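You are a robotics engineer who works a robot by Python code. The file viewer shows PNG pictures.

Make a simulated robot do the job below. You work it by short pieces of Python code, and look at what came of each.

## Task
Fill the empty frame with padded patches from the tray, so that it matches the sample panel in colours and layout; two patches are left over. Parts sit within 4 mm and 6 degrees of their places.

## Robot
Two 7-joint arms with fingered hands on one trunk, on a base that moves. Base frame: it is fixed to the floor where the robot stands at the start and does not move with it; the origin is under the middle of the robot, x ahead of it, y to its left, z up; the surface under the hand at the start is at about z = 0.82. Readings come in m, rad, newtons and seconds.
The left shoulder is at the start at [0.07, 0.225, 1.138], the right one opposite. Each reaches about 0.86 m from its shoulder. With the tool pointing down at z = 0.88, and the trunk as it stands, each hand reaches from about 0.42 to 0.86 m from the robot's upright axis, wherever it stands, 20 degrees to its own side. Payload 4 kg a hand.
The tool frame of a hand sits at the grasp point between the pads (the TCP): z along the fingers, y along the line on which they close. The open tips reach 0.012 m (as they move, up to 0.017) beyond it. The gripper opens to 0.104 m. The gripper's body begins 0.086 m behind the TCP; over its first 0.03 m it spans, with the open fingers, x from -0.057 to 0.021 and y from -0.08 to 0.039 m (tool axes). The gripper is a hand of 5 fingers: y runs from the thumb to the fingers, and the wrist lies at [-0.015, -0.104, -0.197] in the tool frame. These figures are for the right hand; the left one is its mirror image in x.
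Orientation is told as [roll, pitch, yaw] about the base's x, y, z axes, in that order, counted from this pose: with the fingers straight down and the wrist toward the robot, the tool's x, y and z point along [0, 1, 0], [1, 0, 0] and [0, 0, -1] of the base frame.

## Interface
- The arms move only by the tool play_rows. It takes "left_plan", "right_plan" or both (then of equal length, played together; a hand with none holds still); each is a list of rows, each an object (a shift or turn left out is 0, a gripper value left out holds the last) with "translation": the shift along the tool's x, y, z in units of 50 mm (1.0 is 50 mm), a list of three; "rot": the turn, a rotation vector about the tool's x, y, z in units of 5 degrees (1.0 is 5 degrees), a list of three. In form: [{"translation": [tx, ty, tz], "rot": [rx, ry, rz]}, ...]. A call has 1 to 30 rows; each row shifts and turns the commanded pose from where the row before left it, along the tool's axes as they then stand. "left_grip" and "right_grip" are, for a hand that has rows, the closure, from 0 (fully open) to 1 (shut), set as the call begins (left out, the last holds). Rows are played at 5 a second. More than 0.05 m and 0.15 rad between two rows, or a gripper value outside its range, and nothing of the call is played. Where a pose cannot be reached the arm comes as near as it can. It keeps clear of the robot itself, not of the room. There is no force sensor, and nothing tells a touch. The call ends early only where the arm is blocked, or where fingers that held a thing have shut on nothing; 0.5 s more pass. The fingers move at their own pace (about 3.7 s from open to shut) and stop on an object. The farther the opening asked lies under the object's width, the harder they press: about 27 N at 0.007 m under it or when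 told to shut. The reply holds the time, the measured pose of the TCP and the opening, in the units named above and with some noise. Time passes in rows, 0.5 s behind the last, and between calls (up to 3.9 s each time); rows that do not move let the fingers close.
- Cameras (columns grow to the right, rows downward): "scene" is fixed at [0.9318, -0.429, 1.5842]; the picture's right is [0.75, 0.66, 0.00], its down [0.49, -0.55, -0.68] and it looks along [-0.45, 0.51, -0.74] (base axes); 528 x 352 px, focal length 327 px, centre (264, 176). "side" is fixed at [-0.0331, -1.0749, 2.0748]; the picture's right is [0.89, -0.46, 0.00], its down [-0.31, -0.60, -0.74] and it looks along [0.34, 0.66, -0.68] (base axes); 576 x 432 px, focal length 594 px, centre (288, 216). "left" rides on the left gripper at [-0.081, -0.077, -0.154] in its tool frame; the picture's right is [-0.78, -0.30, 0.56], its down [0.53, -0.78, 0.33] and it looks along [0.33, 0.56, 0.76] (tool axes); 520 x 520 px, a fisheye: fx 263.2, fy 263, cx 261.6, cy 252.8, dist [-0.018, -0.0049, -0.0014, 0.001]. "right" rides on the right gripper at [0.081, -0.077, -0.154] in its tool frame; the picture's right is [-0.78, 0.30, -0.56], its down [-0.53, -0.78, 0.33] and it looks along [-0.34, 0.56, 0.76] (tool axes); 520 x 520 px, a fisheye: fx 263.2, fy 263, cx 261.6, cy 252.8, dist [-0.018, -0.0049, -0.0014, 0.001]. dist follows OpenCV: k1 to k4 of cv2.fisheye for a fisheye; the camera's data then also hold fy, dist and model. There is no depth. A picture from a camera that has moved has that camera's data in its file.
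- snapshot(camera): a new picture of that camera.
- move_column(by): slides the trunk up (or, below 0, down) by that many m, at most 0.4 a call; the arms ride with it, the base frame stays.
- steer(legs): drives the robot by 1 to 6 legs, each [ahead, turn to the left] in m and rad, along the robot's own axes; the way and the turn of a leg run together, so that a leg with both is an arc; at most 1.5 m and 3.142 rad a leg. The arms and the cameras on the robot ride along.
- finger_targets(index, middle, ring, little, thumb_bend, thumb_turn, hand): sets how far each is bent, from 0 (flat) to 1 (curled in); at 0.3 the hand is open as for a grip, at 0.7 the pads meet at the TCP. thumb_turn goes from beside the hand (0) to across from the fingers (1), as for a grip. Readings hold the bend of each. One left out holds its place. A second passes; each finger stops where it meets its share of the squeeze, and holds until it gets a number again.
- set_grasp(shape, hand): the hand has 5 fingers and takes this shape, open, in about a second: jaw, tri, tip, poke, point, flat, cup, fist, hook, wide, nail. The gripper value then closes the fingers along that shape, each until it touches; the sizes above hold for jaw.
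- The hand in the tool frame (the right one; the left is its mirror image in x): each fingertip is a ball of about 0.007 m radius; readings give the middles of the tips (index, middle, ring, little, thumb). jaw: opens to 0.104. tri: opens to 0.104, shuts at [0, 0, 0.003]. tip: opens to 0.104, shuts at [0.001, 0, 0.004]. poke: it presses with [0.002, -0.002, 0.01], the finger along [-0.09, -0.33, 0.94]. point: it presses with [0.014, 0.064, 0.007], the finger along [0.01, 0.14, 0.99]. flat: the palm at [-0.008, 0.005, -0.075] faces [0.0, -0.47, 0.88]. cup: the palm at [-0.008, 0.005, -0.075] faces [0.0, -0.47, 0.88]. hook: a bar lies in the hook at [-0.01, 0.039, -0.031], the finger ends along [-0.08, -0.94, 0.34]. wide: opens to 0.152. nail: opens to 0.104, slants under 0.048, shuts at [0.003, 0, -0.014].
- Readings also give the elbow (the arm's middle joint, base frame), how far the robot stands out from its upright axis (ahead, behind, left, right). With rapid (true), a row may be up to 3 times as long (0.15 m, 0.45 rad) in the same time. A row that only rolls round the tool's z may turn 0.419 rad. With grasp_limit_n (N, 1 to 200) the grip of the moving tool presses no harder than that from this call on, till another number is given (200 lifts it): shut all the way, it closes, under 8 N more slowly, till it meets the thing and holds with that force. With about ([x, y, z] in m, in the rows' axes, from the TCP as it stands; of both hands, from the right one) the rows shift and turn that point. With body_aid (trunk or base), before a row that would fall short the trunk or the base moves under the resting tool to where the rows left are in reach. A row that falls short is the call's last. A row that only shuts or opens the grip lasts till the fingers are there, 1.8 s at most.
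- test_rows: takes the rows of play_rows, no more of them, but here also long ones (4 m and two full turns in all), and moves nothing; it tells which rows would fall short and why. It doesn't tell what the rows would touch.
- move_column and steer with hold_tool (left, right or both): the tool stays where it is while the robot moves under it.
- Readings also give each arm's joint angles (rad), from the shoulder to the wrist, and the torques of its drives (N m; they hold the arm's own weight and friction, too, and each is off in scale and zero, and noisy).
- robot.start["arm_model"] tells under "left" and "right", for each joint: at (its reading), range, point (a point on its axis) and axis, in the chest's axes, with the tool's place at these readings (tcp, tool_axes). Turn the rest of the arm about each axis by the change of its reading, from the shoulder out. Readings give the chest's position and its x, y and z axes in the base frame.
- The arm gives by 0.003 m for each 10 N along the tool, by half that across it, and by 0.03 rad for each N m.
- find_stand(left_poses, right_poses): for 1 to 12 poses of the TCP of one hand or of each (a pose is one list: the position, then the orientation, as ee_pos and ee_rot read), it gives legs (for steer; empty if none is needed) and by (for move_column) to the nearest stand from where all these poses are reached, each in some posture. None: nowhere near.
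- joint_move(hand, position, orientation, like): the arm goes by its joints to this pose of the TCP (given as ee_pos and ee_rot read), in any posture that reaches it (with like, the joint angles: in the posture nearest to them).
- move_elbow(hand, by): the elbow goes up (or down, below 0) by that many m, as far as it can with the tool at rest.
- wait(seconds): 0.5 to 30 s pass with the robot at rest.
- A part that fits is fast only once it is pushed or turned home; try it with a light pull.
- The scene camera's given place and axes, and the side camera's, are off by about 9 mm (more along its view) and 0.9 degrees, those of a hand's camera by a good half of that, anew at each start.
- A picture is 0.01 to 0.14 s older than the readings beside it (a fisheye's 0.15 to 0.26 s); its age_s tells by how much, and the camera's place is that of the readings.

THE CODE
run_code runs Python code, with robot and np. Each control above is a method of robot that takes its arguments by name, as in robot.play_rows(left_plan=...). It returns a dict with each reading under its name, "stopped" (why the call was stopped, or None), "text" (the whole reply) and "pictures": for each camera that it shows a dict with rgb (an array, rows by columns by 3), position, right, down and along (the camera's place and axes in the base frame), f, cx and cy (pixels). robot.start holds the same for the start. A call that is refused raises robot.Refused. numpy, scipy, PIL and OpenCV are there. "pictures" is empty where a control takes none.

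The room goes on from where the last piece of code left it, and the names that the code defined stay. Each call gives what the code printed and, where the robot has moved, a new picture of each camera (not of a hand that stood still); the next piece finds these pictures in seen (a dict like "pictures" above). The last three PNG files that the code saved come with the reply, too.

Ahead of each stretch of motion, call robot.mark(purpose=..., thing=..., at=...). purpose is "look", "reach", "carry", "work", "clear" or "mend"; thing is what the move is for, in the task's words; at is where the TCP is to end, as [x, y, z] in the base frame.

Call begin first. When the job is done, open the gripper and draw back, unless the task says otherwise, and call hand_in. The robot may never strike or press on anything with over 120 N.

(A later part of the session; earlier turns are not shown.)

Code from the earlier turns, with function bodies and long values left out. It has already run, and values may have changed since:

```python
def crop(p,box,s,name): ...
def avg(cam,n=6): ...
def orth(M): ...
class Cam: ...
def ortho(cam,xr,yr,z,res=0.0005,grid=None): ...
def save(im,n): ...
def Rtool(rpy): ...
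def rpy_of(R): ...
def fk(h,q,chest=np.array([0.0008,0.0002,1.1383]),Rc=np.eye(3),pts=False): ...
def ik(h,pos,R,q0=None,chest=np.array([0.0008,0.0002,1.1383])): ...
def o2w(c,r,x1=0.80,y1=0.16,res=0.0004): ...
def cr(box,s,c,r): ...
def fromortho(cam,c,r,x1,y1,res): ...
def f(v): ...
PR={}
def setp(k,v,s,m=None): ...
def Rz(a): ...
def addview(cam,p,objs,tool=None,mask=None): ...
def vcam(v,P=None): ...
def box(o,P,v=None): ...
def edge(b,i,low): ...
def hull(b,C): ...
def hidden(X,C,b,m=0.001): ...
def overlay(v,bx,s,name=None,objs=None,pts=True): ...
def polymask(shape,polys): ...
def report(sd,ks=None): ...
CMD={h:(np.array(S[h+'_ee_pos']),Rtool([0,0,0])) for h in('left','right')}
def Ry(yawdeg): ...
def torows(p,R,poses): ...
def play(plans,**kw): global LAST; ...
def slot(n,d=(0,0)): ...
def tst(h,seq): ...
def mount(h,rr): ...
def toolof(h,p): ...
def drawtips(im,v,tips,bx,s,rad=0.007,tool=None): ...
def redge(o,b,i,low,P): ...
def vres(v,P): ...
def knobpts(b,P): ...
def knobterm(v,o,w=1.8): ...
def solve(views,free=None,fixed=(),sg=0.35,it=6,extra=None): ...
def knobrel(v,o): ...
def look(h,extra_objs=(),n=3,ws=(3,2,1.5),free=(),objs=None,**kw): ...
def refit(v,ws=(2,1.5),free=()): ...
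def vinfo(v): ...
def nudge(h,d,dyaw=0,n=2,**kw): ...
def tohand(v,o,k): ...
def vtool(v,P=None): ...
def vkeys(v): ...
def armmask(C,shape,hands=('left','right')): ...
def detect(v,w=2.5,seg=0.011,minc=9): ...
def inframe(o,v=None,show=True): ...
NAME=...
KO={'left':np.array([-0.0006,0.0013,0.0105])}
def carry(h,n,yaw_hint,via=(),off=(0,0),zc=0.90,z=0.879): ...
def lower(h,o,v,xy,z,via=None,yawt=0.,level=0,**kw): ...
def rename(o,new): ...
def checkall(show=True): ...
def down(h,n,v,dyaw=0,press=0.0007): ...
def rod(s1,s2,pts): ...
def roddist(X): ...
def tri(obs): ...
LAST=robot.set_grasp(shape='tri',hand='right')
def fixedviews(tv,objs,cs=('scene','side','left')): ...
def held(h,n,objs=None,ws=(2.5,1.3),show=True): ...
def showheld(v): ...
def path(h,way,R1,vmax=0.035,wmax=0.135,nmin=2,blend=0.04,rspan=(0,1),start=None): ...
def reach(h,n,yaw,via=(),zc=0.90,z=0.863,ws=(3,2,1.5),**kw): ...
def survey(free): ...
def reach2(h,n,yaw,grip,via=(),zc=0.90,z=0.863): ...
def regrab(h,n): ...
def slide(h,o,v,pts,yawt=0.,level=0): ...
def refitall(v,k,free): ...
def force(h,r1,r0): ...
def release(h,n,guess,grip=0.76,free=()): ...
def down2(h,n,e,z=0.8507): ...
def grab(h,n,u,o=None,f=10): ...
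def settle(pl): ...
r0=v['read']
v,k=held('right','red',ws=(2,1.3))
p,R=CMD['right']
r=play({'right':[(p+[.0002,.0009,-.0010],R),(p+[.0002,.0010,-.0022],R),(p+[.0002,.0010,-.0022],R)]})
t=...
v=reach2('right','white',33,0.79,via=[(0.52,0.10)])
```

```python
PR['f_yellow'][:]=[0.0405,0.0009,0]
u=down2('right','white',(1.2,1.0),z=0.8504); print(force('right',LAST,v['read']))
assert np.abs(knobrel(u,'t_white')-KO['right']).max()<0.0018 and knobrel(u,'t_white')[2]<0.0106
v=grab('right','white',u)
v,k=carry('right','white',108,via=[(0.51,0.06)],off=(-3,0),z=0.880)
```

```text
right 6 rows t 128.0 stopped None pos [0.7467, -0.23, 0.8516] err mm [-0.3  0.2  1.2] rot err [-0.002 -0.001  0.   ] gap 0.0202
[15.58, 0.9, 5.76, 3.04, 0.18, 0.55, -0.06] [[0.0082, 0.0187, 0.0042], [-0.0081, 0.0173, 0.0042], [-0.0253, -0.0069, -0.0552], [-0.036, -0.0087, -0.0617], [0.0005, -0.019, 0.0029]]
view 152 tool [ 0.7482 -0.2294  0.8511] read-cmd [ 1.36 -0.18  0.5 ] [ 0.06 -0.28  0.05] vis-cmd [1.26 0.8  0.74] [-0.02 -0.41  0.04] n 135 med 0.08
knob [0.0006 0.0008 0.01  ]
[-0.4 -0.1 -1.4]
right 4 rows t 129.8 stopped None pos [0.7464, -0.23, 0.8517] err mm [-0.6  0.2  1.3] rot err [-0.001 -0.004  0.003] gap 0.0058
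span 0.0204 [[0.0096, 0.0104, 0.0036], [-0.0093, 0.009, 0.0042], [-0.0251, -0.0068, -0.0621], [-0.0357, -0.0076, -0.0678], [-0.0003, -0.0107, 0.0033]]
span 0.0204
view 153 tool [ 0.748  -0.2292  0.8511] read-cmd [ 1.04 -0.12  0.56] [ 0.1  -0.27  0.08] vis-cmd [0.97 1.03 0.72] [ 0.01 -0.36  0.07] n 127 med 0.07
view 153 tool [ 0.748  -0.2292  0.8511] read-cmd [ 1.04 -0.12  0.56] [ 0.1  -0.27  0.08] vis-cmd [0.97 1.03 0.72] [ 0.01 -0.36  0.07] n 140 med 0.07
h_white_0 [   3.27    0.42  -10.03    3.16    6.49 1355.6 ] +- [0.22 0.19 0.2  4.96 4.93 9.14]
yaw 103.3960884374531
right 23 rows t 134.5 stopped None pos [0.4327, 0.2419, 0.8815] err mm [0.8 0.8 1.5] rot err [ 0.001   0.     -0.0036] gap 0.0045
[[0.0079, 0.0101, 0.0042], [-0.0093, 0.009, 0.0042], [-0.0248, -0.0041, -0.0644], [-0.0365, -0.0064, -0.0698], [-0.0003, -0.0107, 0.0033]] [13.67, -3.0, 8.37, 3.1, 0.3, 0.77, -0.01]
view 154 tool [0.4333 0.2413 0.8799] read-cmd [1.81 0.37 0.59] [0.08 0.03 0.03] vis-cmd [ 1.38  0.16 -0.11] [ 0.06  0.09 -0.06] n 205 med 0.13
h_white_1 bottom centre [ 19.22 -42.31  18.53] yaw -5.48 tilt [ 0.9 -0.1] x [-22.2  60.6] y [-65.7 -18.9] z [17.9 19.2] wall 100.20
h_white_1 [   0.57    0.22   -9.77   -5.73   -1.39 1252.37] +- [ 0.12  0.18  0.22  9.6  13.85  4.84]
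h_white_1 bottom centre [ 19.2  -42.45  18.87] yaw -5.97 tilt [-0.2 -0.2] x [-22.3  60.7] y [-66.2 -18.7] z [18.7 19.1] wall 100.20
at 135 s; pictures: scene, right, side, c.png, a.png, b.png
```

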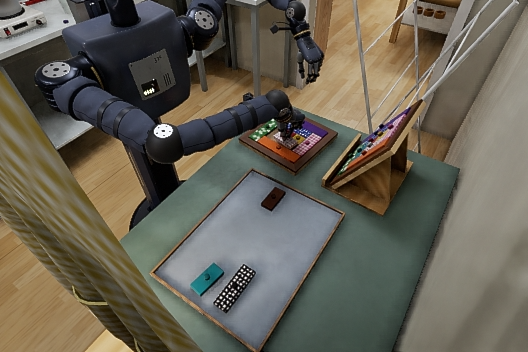

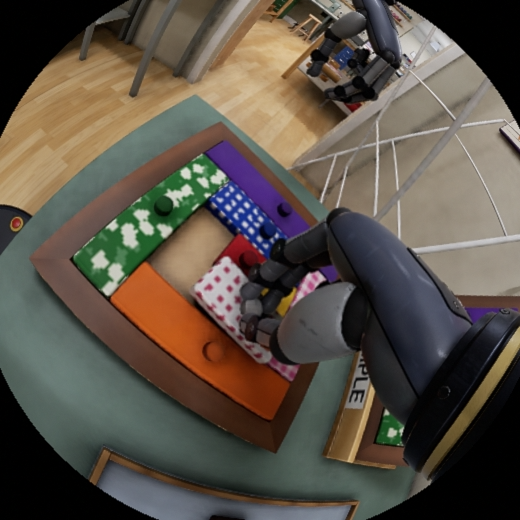

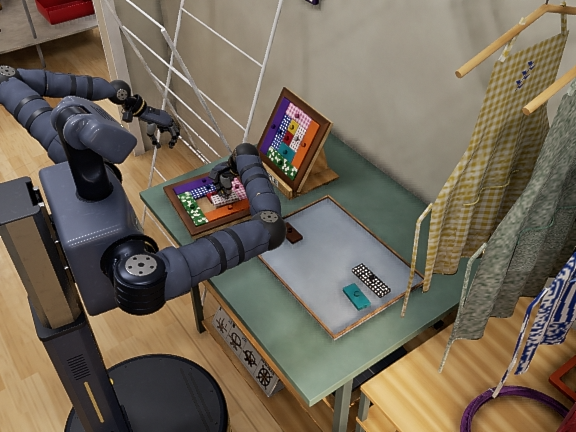

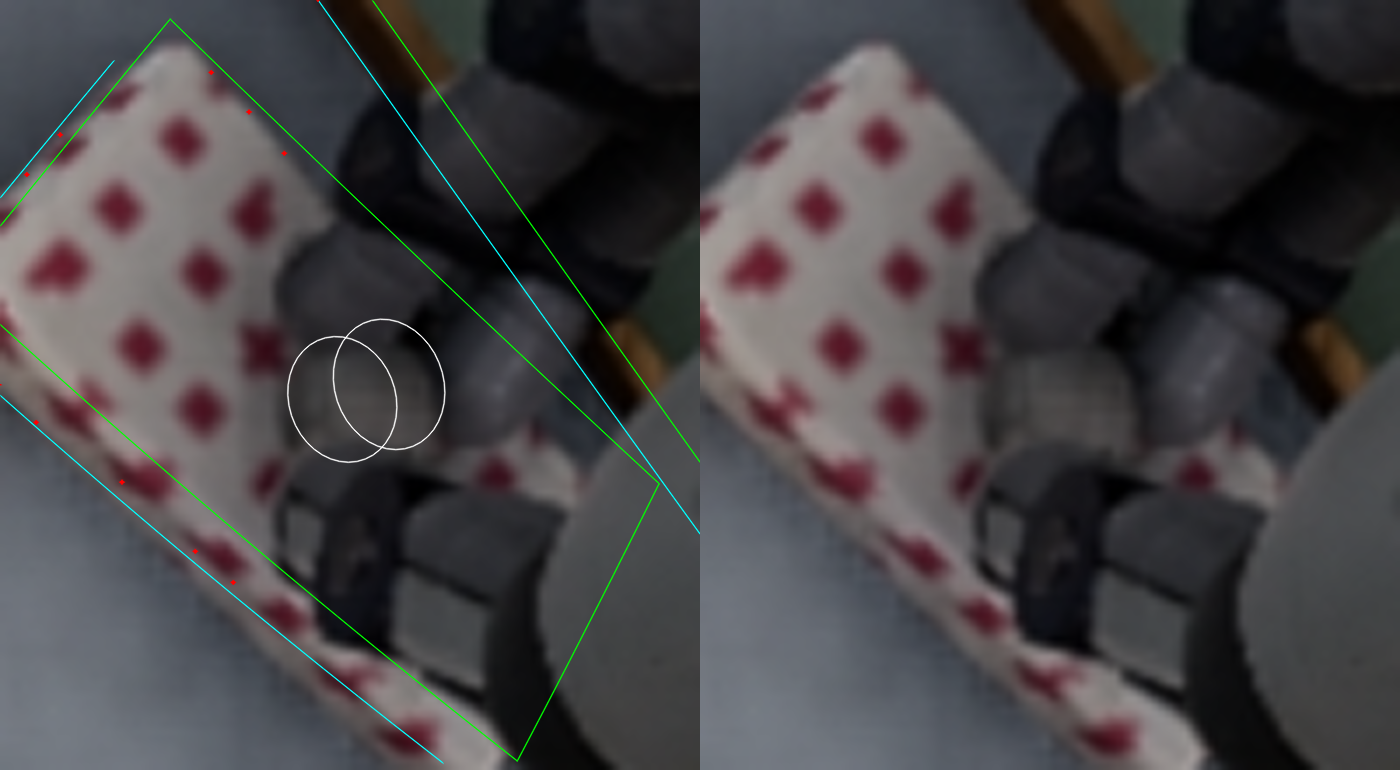

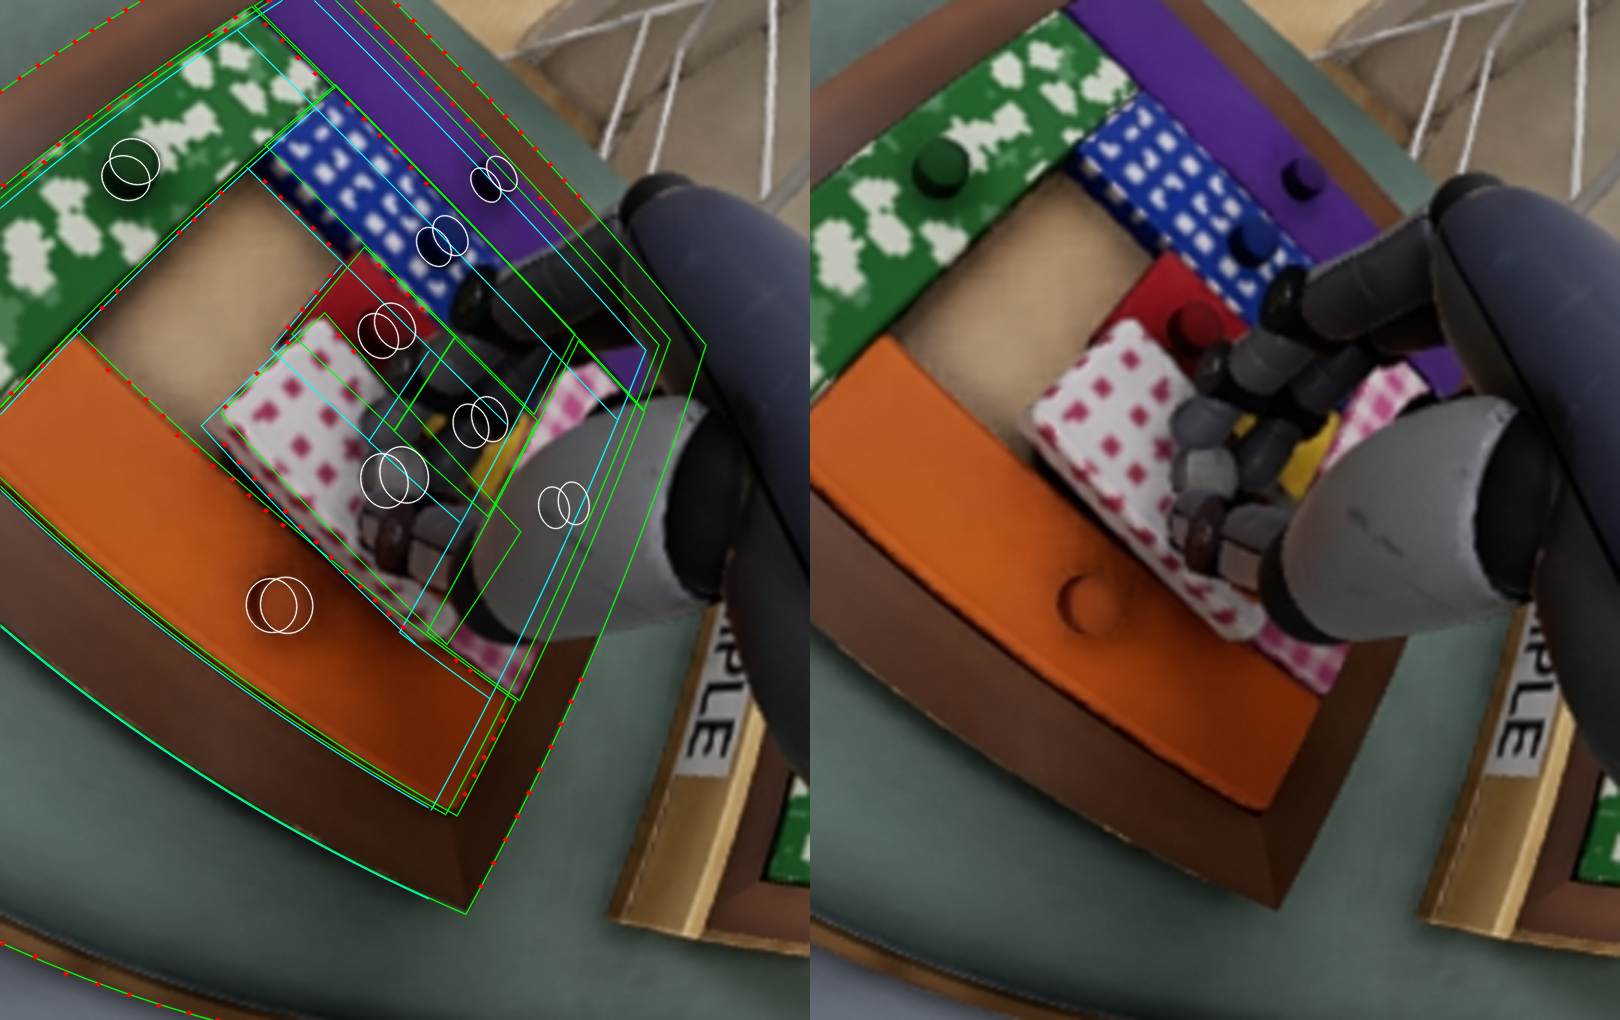

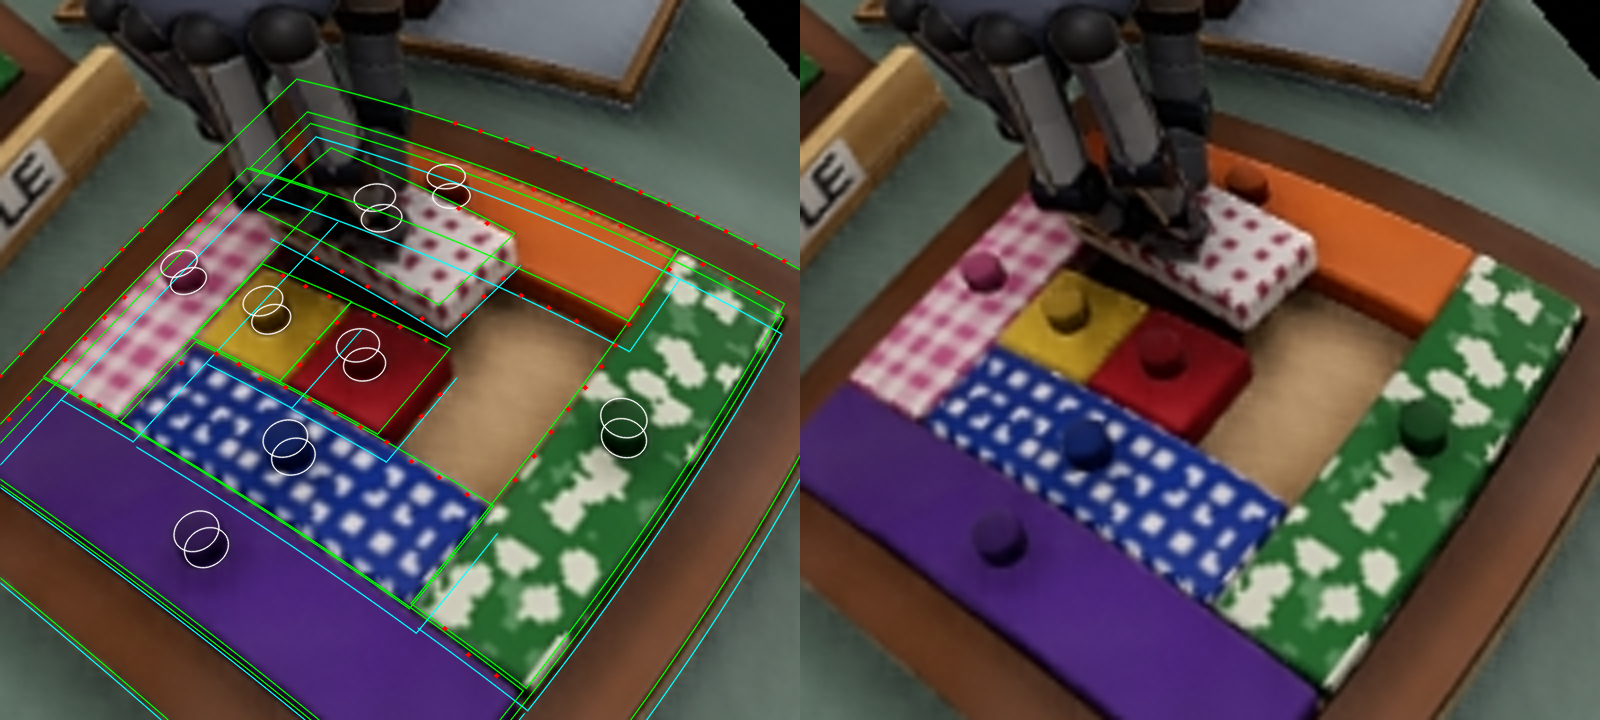

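```python
r0=v['read']
r=lower('right',k,v,(17.8,-39.6),16.3)
v,k=held('right','white',ws=(1.5,1.2))
```

```text
move [-1.4   2.86 -2.57] yaw 5.97
right 4 rows t 135.5 stopped None pos [0.4302, 0.2447, 0.8776] err mm [-0.3  0.7  0.2] rot err [ 0.001   0.001  -0.0019] gap 0.0042
[14.07, -2.63, 8.2, 3.4, 0.37, 0.68, 0.01]
view 158 tool [0.4316 0.2443 0.8764] read-cmd [ 0.6  -0.52  0.73] [ 0.02 -0.02 -0.15] vis-cmd [ 1.13  0.31 -1.04] [ 0.12 -0.08 -0.17] n 184 med 0.09
h_white_2 bottom centre [ 18.36 -39.25  15.15] yaw 3.10 tilt [-0.5 -0.3] x [-22.4  59.1] y [-61.1 -17.4] z [14.7 15.6] wall 100.20
h_white_2 [   0.43   -0.28   -9.7    -0.62    0.68 1313.34] +- [ 0.11  0.18  0.2   9.02 13.45  4.77]
h_white_2 bottom centre [ 18.07 -39.44  15.44] yaw 3.38 tilt [-0.1 -0.1] x [-22.7  58.9] y [-61.4 -17.4] z [15.3 15.6] wall 100.20
at 136 s; pictures: scene, right, side, a.png, b.png
```

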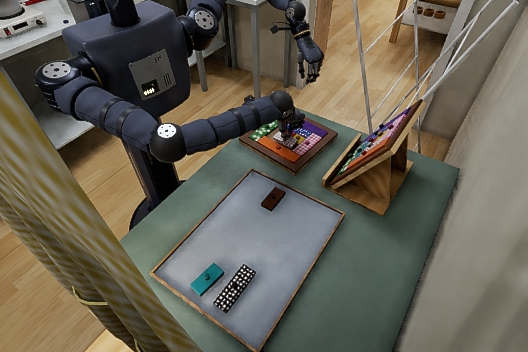

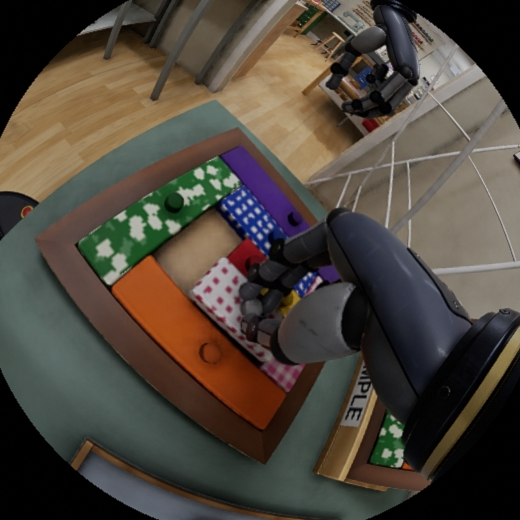

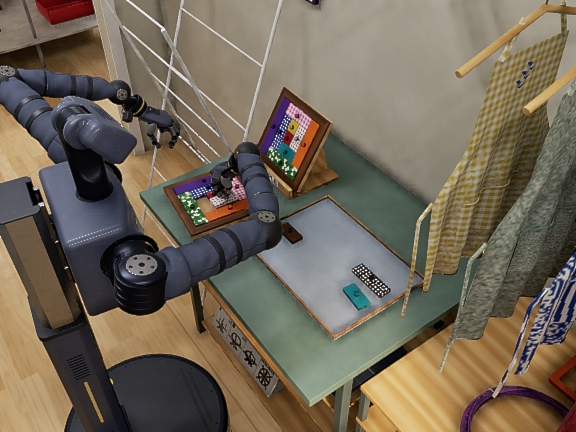

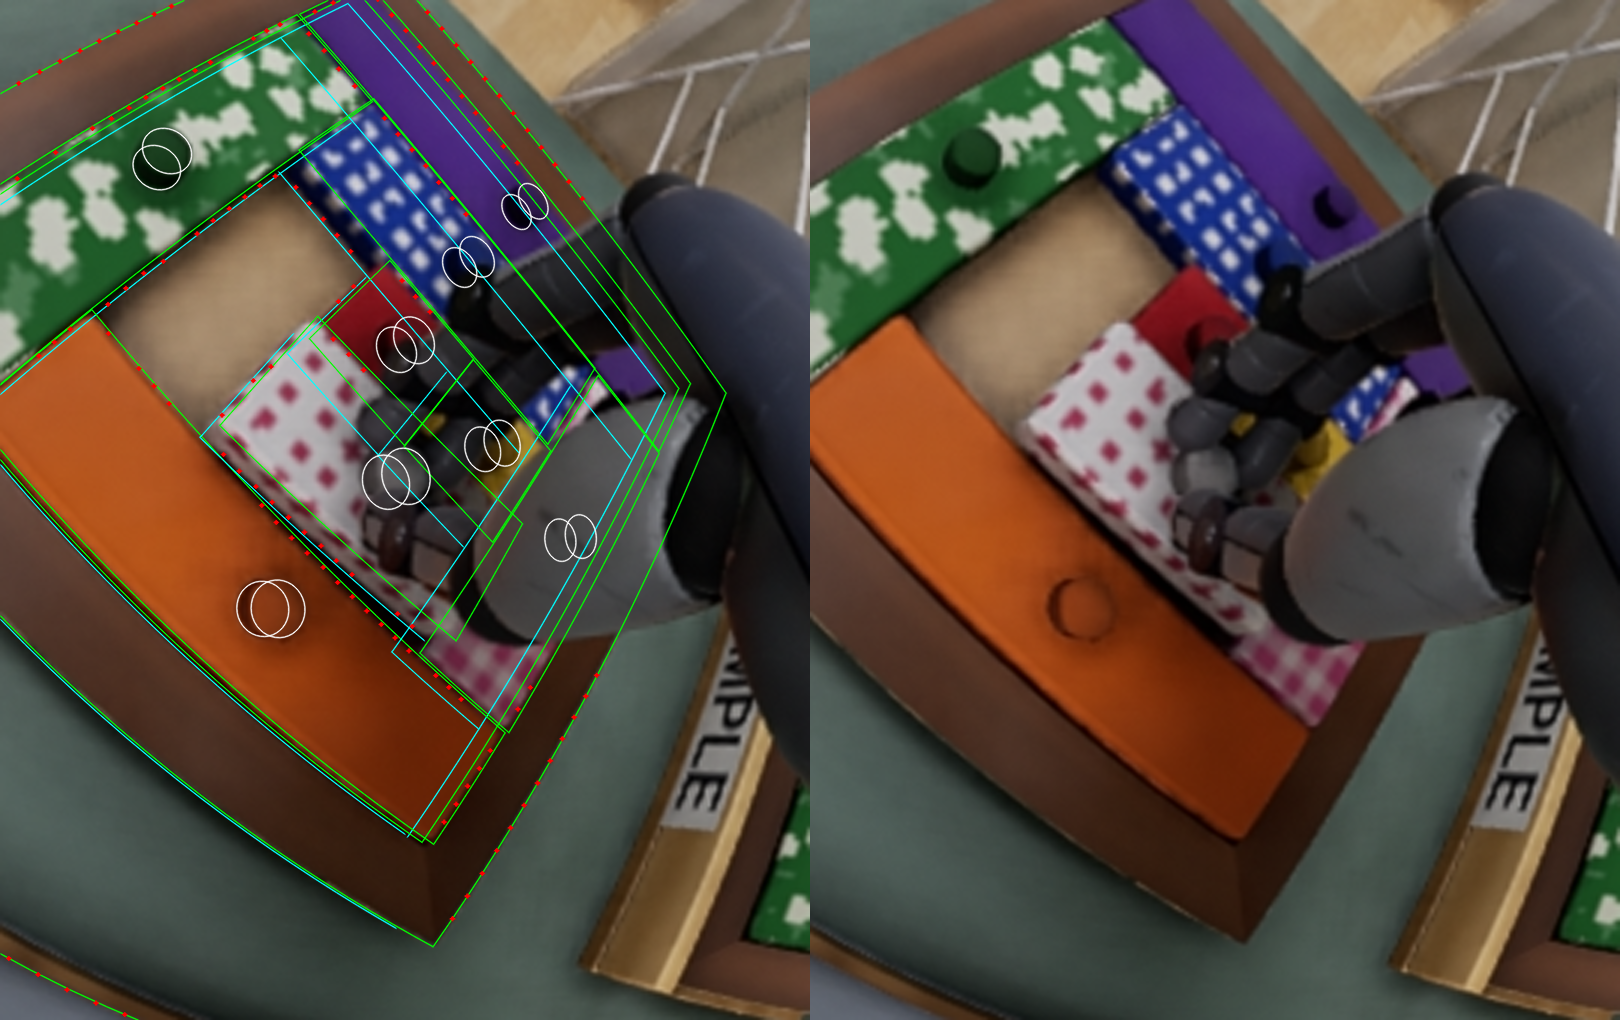

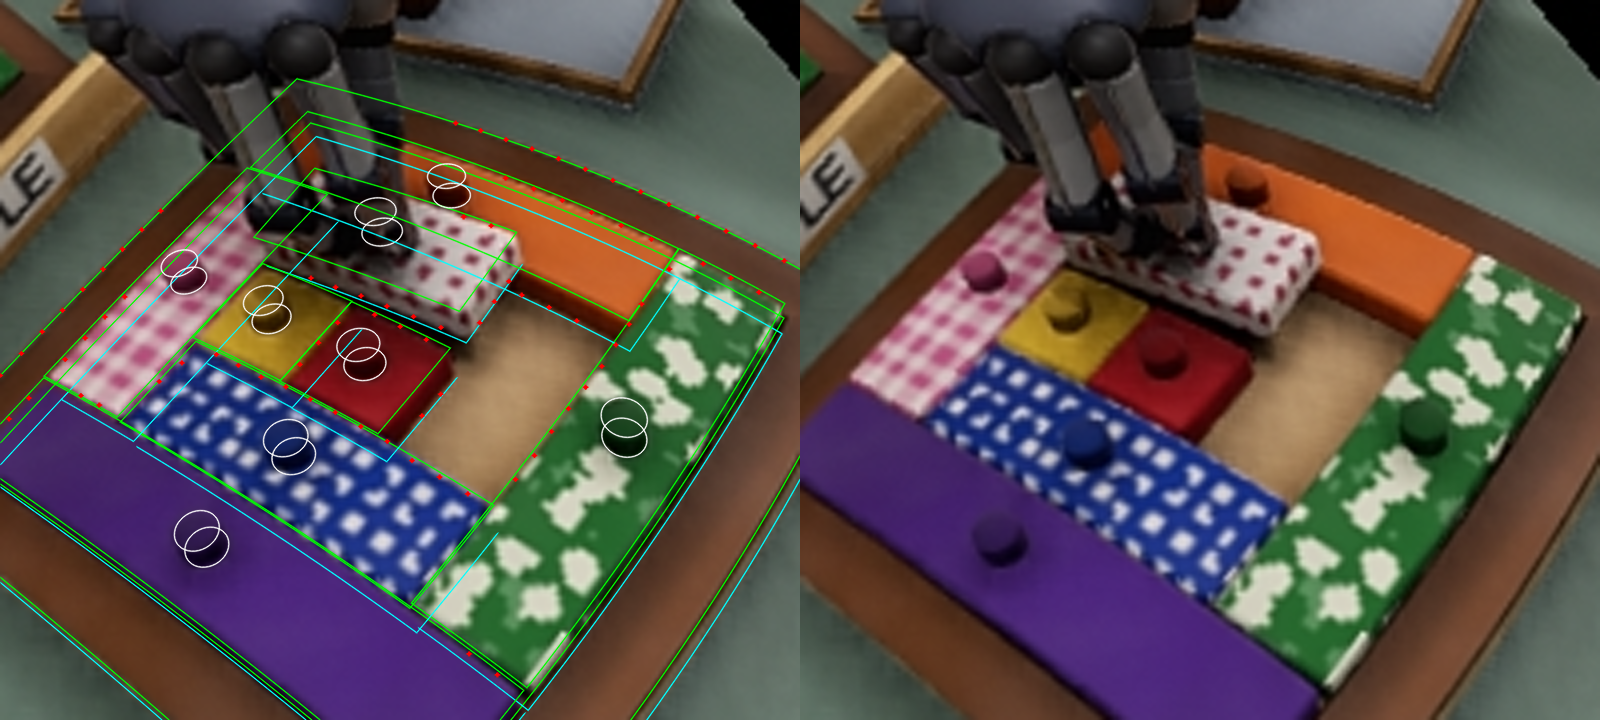

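```python
v,k=held('right','white',ws=(1.5,1.2)); print(LAST['right_fingertips'] if 'right_fingertips' in LAST else '')
for kk in sorted(x for x in PR if x.startswith('h_white')): print(kk,np.round(PR[kk][:3]*1e3,2),np.round(np.degrees(PR[kk][3:]),2))
```

```text
view 162 tool [0.4316 0.2443 0.8764] read-cmd [ 0.6  -0.52  0.73] [ 0.02 -0.02 -0.15] vis-cmd [ 1.13  0.32 -1.04] [ 0.12 -0.08 -0.17] n 182 med 0.09
h_white_3 bottom centre [ 18.21 -39.25  15.13] yaw 3.32 tilt [-0.1 -0.2] x [-22.6  59. ] y [-61.2 -17.3] z [15.  15.3] wall 100.20
h_white_3 [   0.45   -0.22   -9.72    2.16   -0.98 1315.09] +- [ 0.12  0.19  0.23 10.22 14.    5.31]
h_white_3 bottom centre [ 17.95 -39.41  15.41] yaw 3.48 tilt [ 0.  -0.1] x [-22.9  58.8] y [-61.5 -17.3] z [15.3 15.5] wall 100.20
[[0.0093, 0.0092, 0.0033], [-0.0093, 0.009, 0.0042], [-0.0248, -0.0041, -0.0644], [-0.0365, -0.0064, -0.0698], [0.0, -0.011, 0.0023]]
h_white_0 [  3.27   0.42 -10.03] [ 0.18  0.37 77.67]
h_white_1 [ 0.57  0.22 -9.77] [-0.33 -0.08 71.76]
h_white_2 [ 0.43 -0.28 -9.7 ] [-0.04  0.04 75.25]
h_white_3 [ 0.45 -0.22 -9.72] [ 0.12 -0.06 75.35]
at 136 s; pictures: a.png, b.png
```

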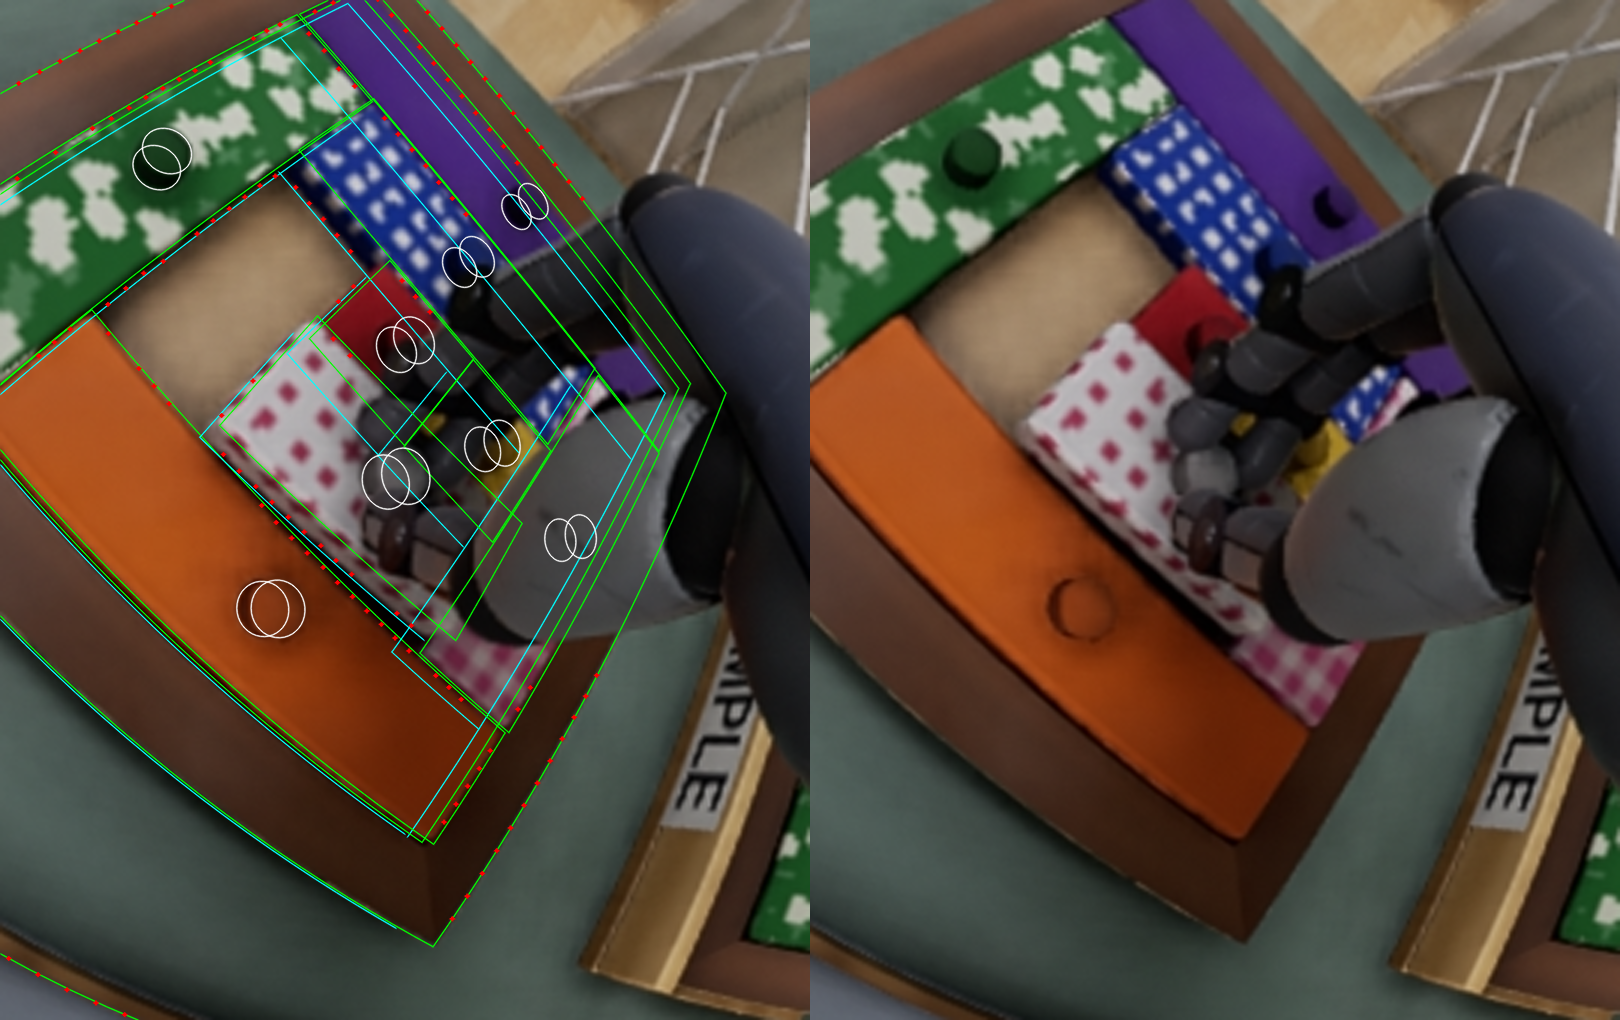

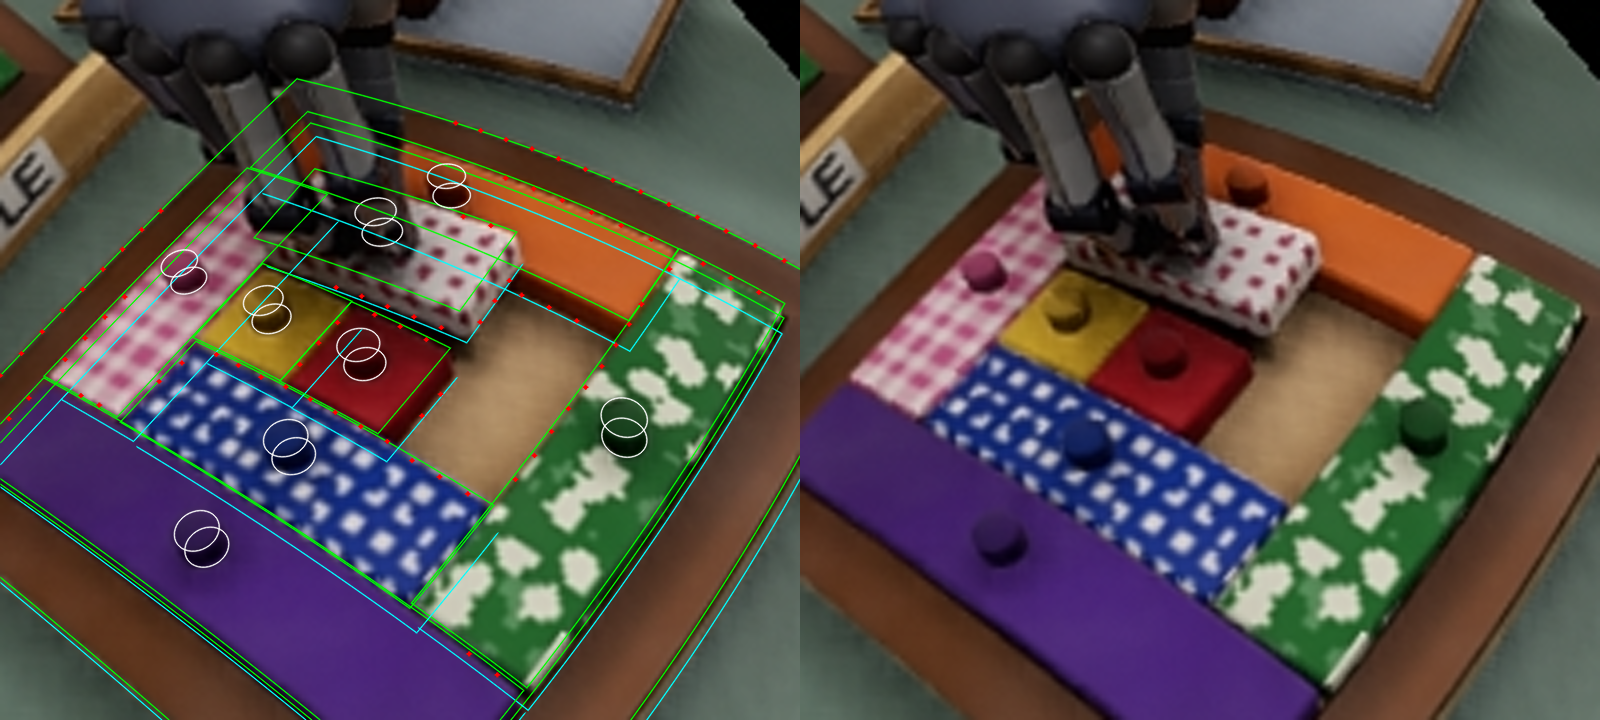

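```python
p=CMD['right'][0]
robot.mark(purpose='carry',thing=NAME['white'],at=[float(p[0]+.002),float(p[1]),0.862])
r0=lower('right',k,v,(18.3,-39.65),15.3)
v,k=held('right','white',ws=(1.5,1.2))
```

```text
move [ 0.32 -0.22 -0.11] yaw -3.48
right 4 rows t 136.5 stopped None pos [0.4316, 0.2436, 0.8782] err mm [ 0.8 -0.2  0.9] rot err [0.     0.001  0.0018] gap 0.0052
[14.14, -3.24, 8.75, 2.77, 0.4, 0.57, -0.03]
view 166 tool [0.4318 0.2441 0.8759] read-cmd [ 1.33 -0.3   1.02] [-0.07  0.05  0.2 ] vis-cmd [ 1.    0.31 -1.39] [ 0.04 -0.02  0.22] n 191 med 0.11
h_white_4 bottom centre [ 18.66 -39.66  14.66] yaw 1.36 tilt [-0.5 -0.2] x [-21.5  58.8] y [-60.3 -19. ] z [14.2 15.1] wall 100.20
h_white_4 [   0.18   -0.26   -9.47   -6.87    2.23 1334.13] +- [ 0.11  0.17  0.19  8.13 14.19  4.29]
h_white_4 bottom centre [ 18.39 -39.97  15.21] yaw 1.49 tilt [-0.5 -0. ] x [-21.8  58.6] y [-60.7 -19.2] z [14.9 15.5] wall 100.20
at 137 s; pictures: scene, right, side, a.png, b.png
```

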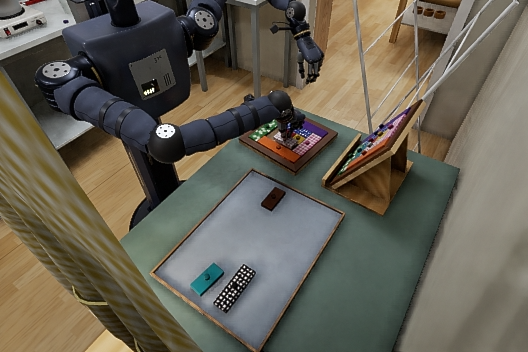

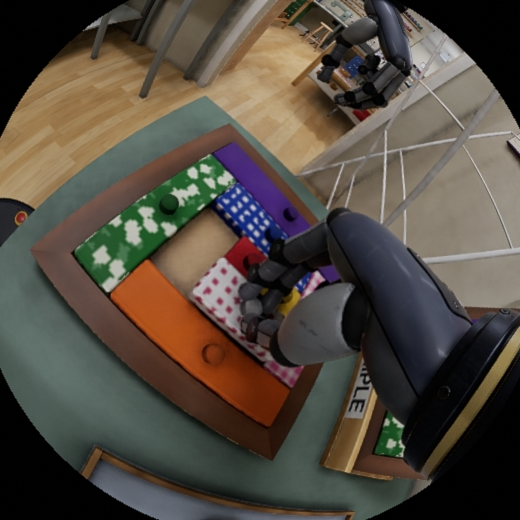

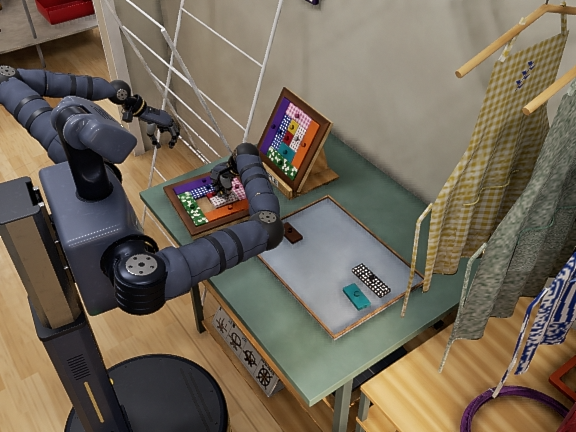

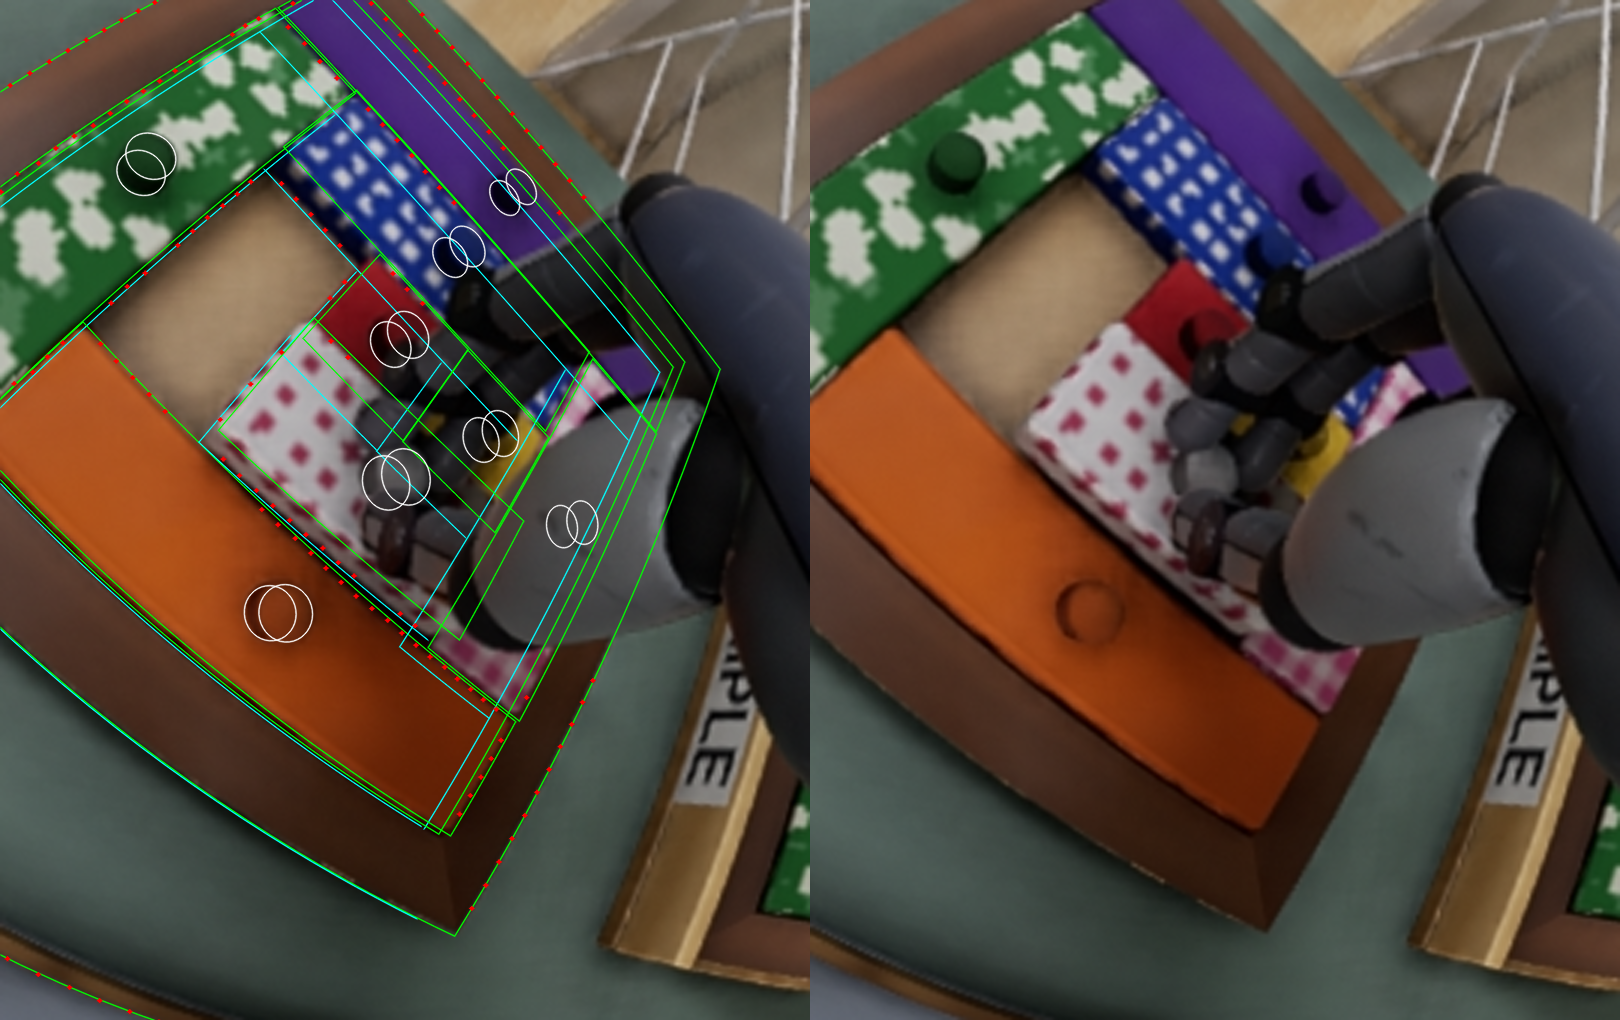

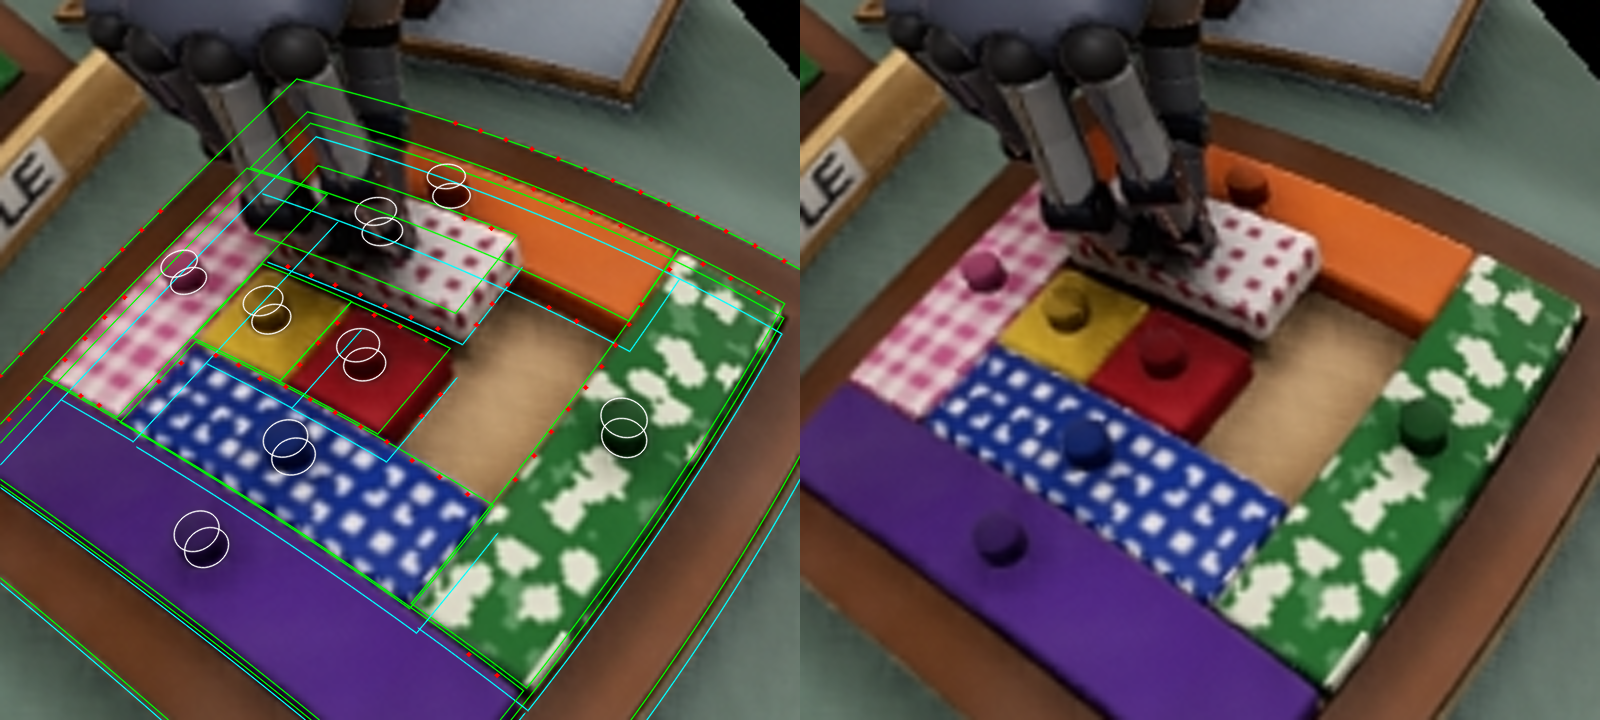

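```python
r=slide('right',k,v,[(18.4,-39.7,14.8),(18.4,-39.7,12),(18.4,-39.7,9)],yawt=-0.3)
print(force('right',r,r0), r['right_fingertips'])
v,k=held('right','white',ws=(2,1.2))
```

```text
right 5 rows t 137.6 stopped None pos [0.432, 0.2447, 0.8737] err mm [1.2 0.6 2.6] rot err [ 0.      0.002  -0.0009] gap 0.0062
[13.21, -2.7, 8.22, 3.0, 0.32, 0.58, -0.07]
[ 0.   0.7 -2. ] [[0.0083, 0.01, 0.0044], [-0.0093, 0.009, 0.0042], [-0.0248, -0.0041, -0.0644], [-0.0365, -0.0064, -0.0698], [-0.0003, -0.011, 0.0026]]
view 170 tool [0.4324 0.2445 0.8717] read-cmd [2.35 0.54 2.21] [-0.02 -0.04  0.03] vis-cmd [1.55 0.41 0.57] [0.09 0.04 0.05] n 205 med 0.14
h_white_5 bottom centre [ 19.46 -39.59  10.44] yaw -2.78 tilt [-0.  -0.3] x [-21.2  60.1] y [-61.2 -18. ] z [10.3 10.6] wall 100.20
h_white_5 [  -0.01   -0.69   -9.83    3.92    3.67 1297.87] +- [ 0.39  0.2   0.34 13.61 15.71 13.79]
h_white_5 bottom centre [ 19.24 -39.7   10.59] yaw -2.55 tilt [0.2 0.2] x [-21.3  59.8] y [-61.1 -18.3] z [10.4 10.8] wall 100.20
at 138 s; pictures: scene, right, side, a.png, b.png
```

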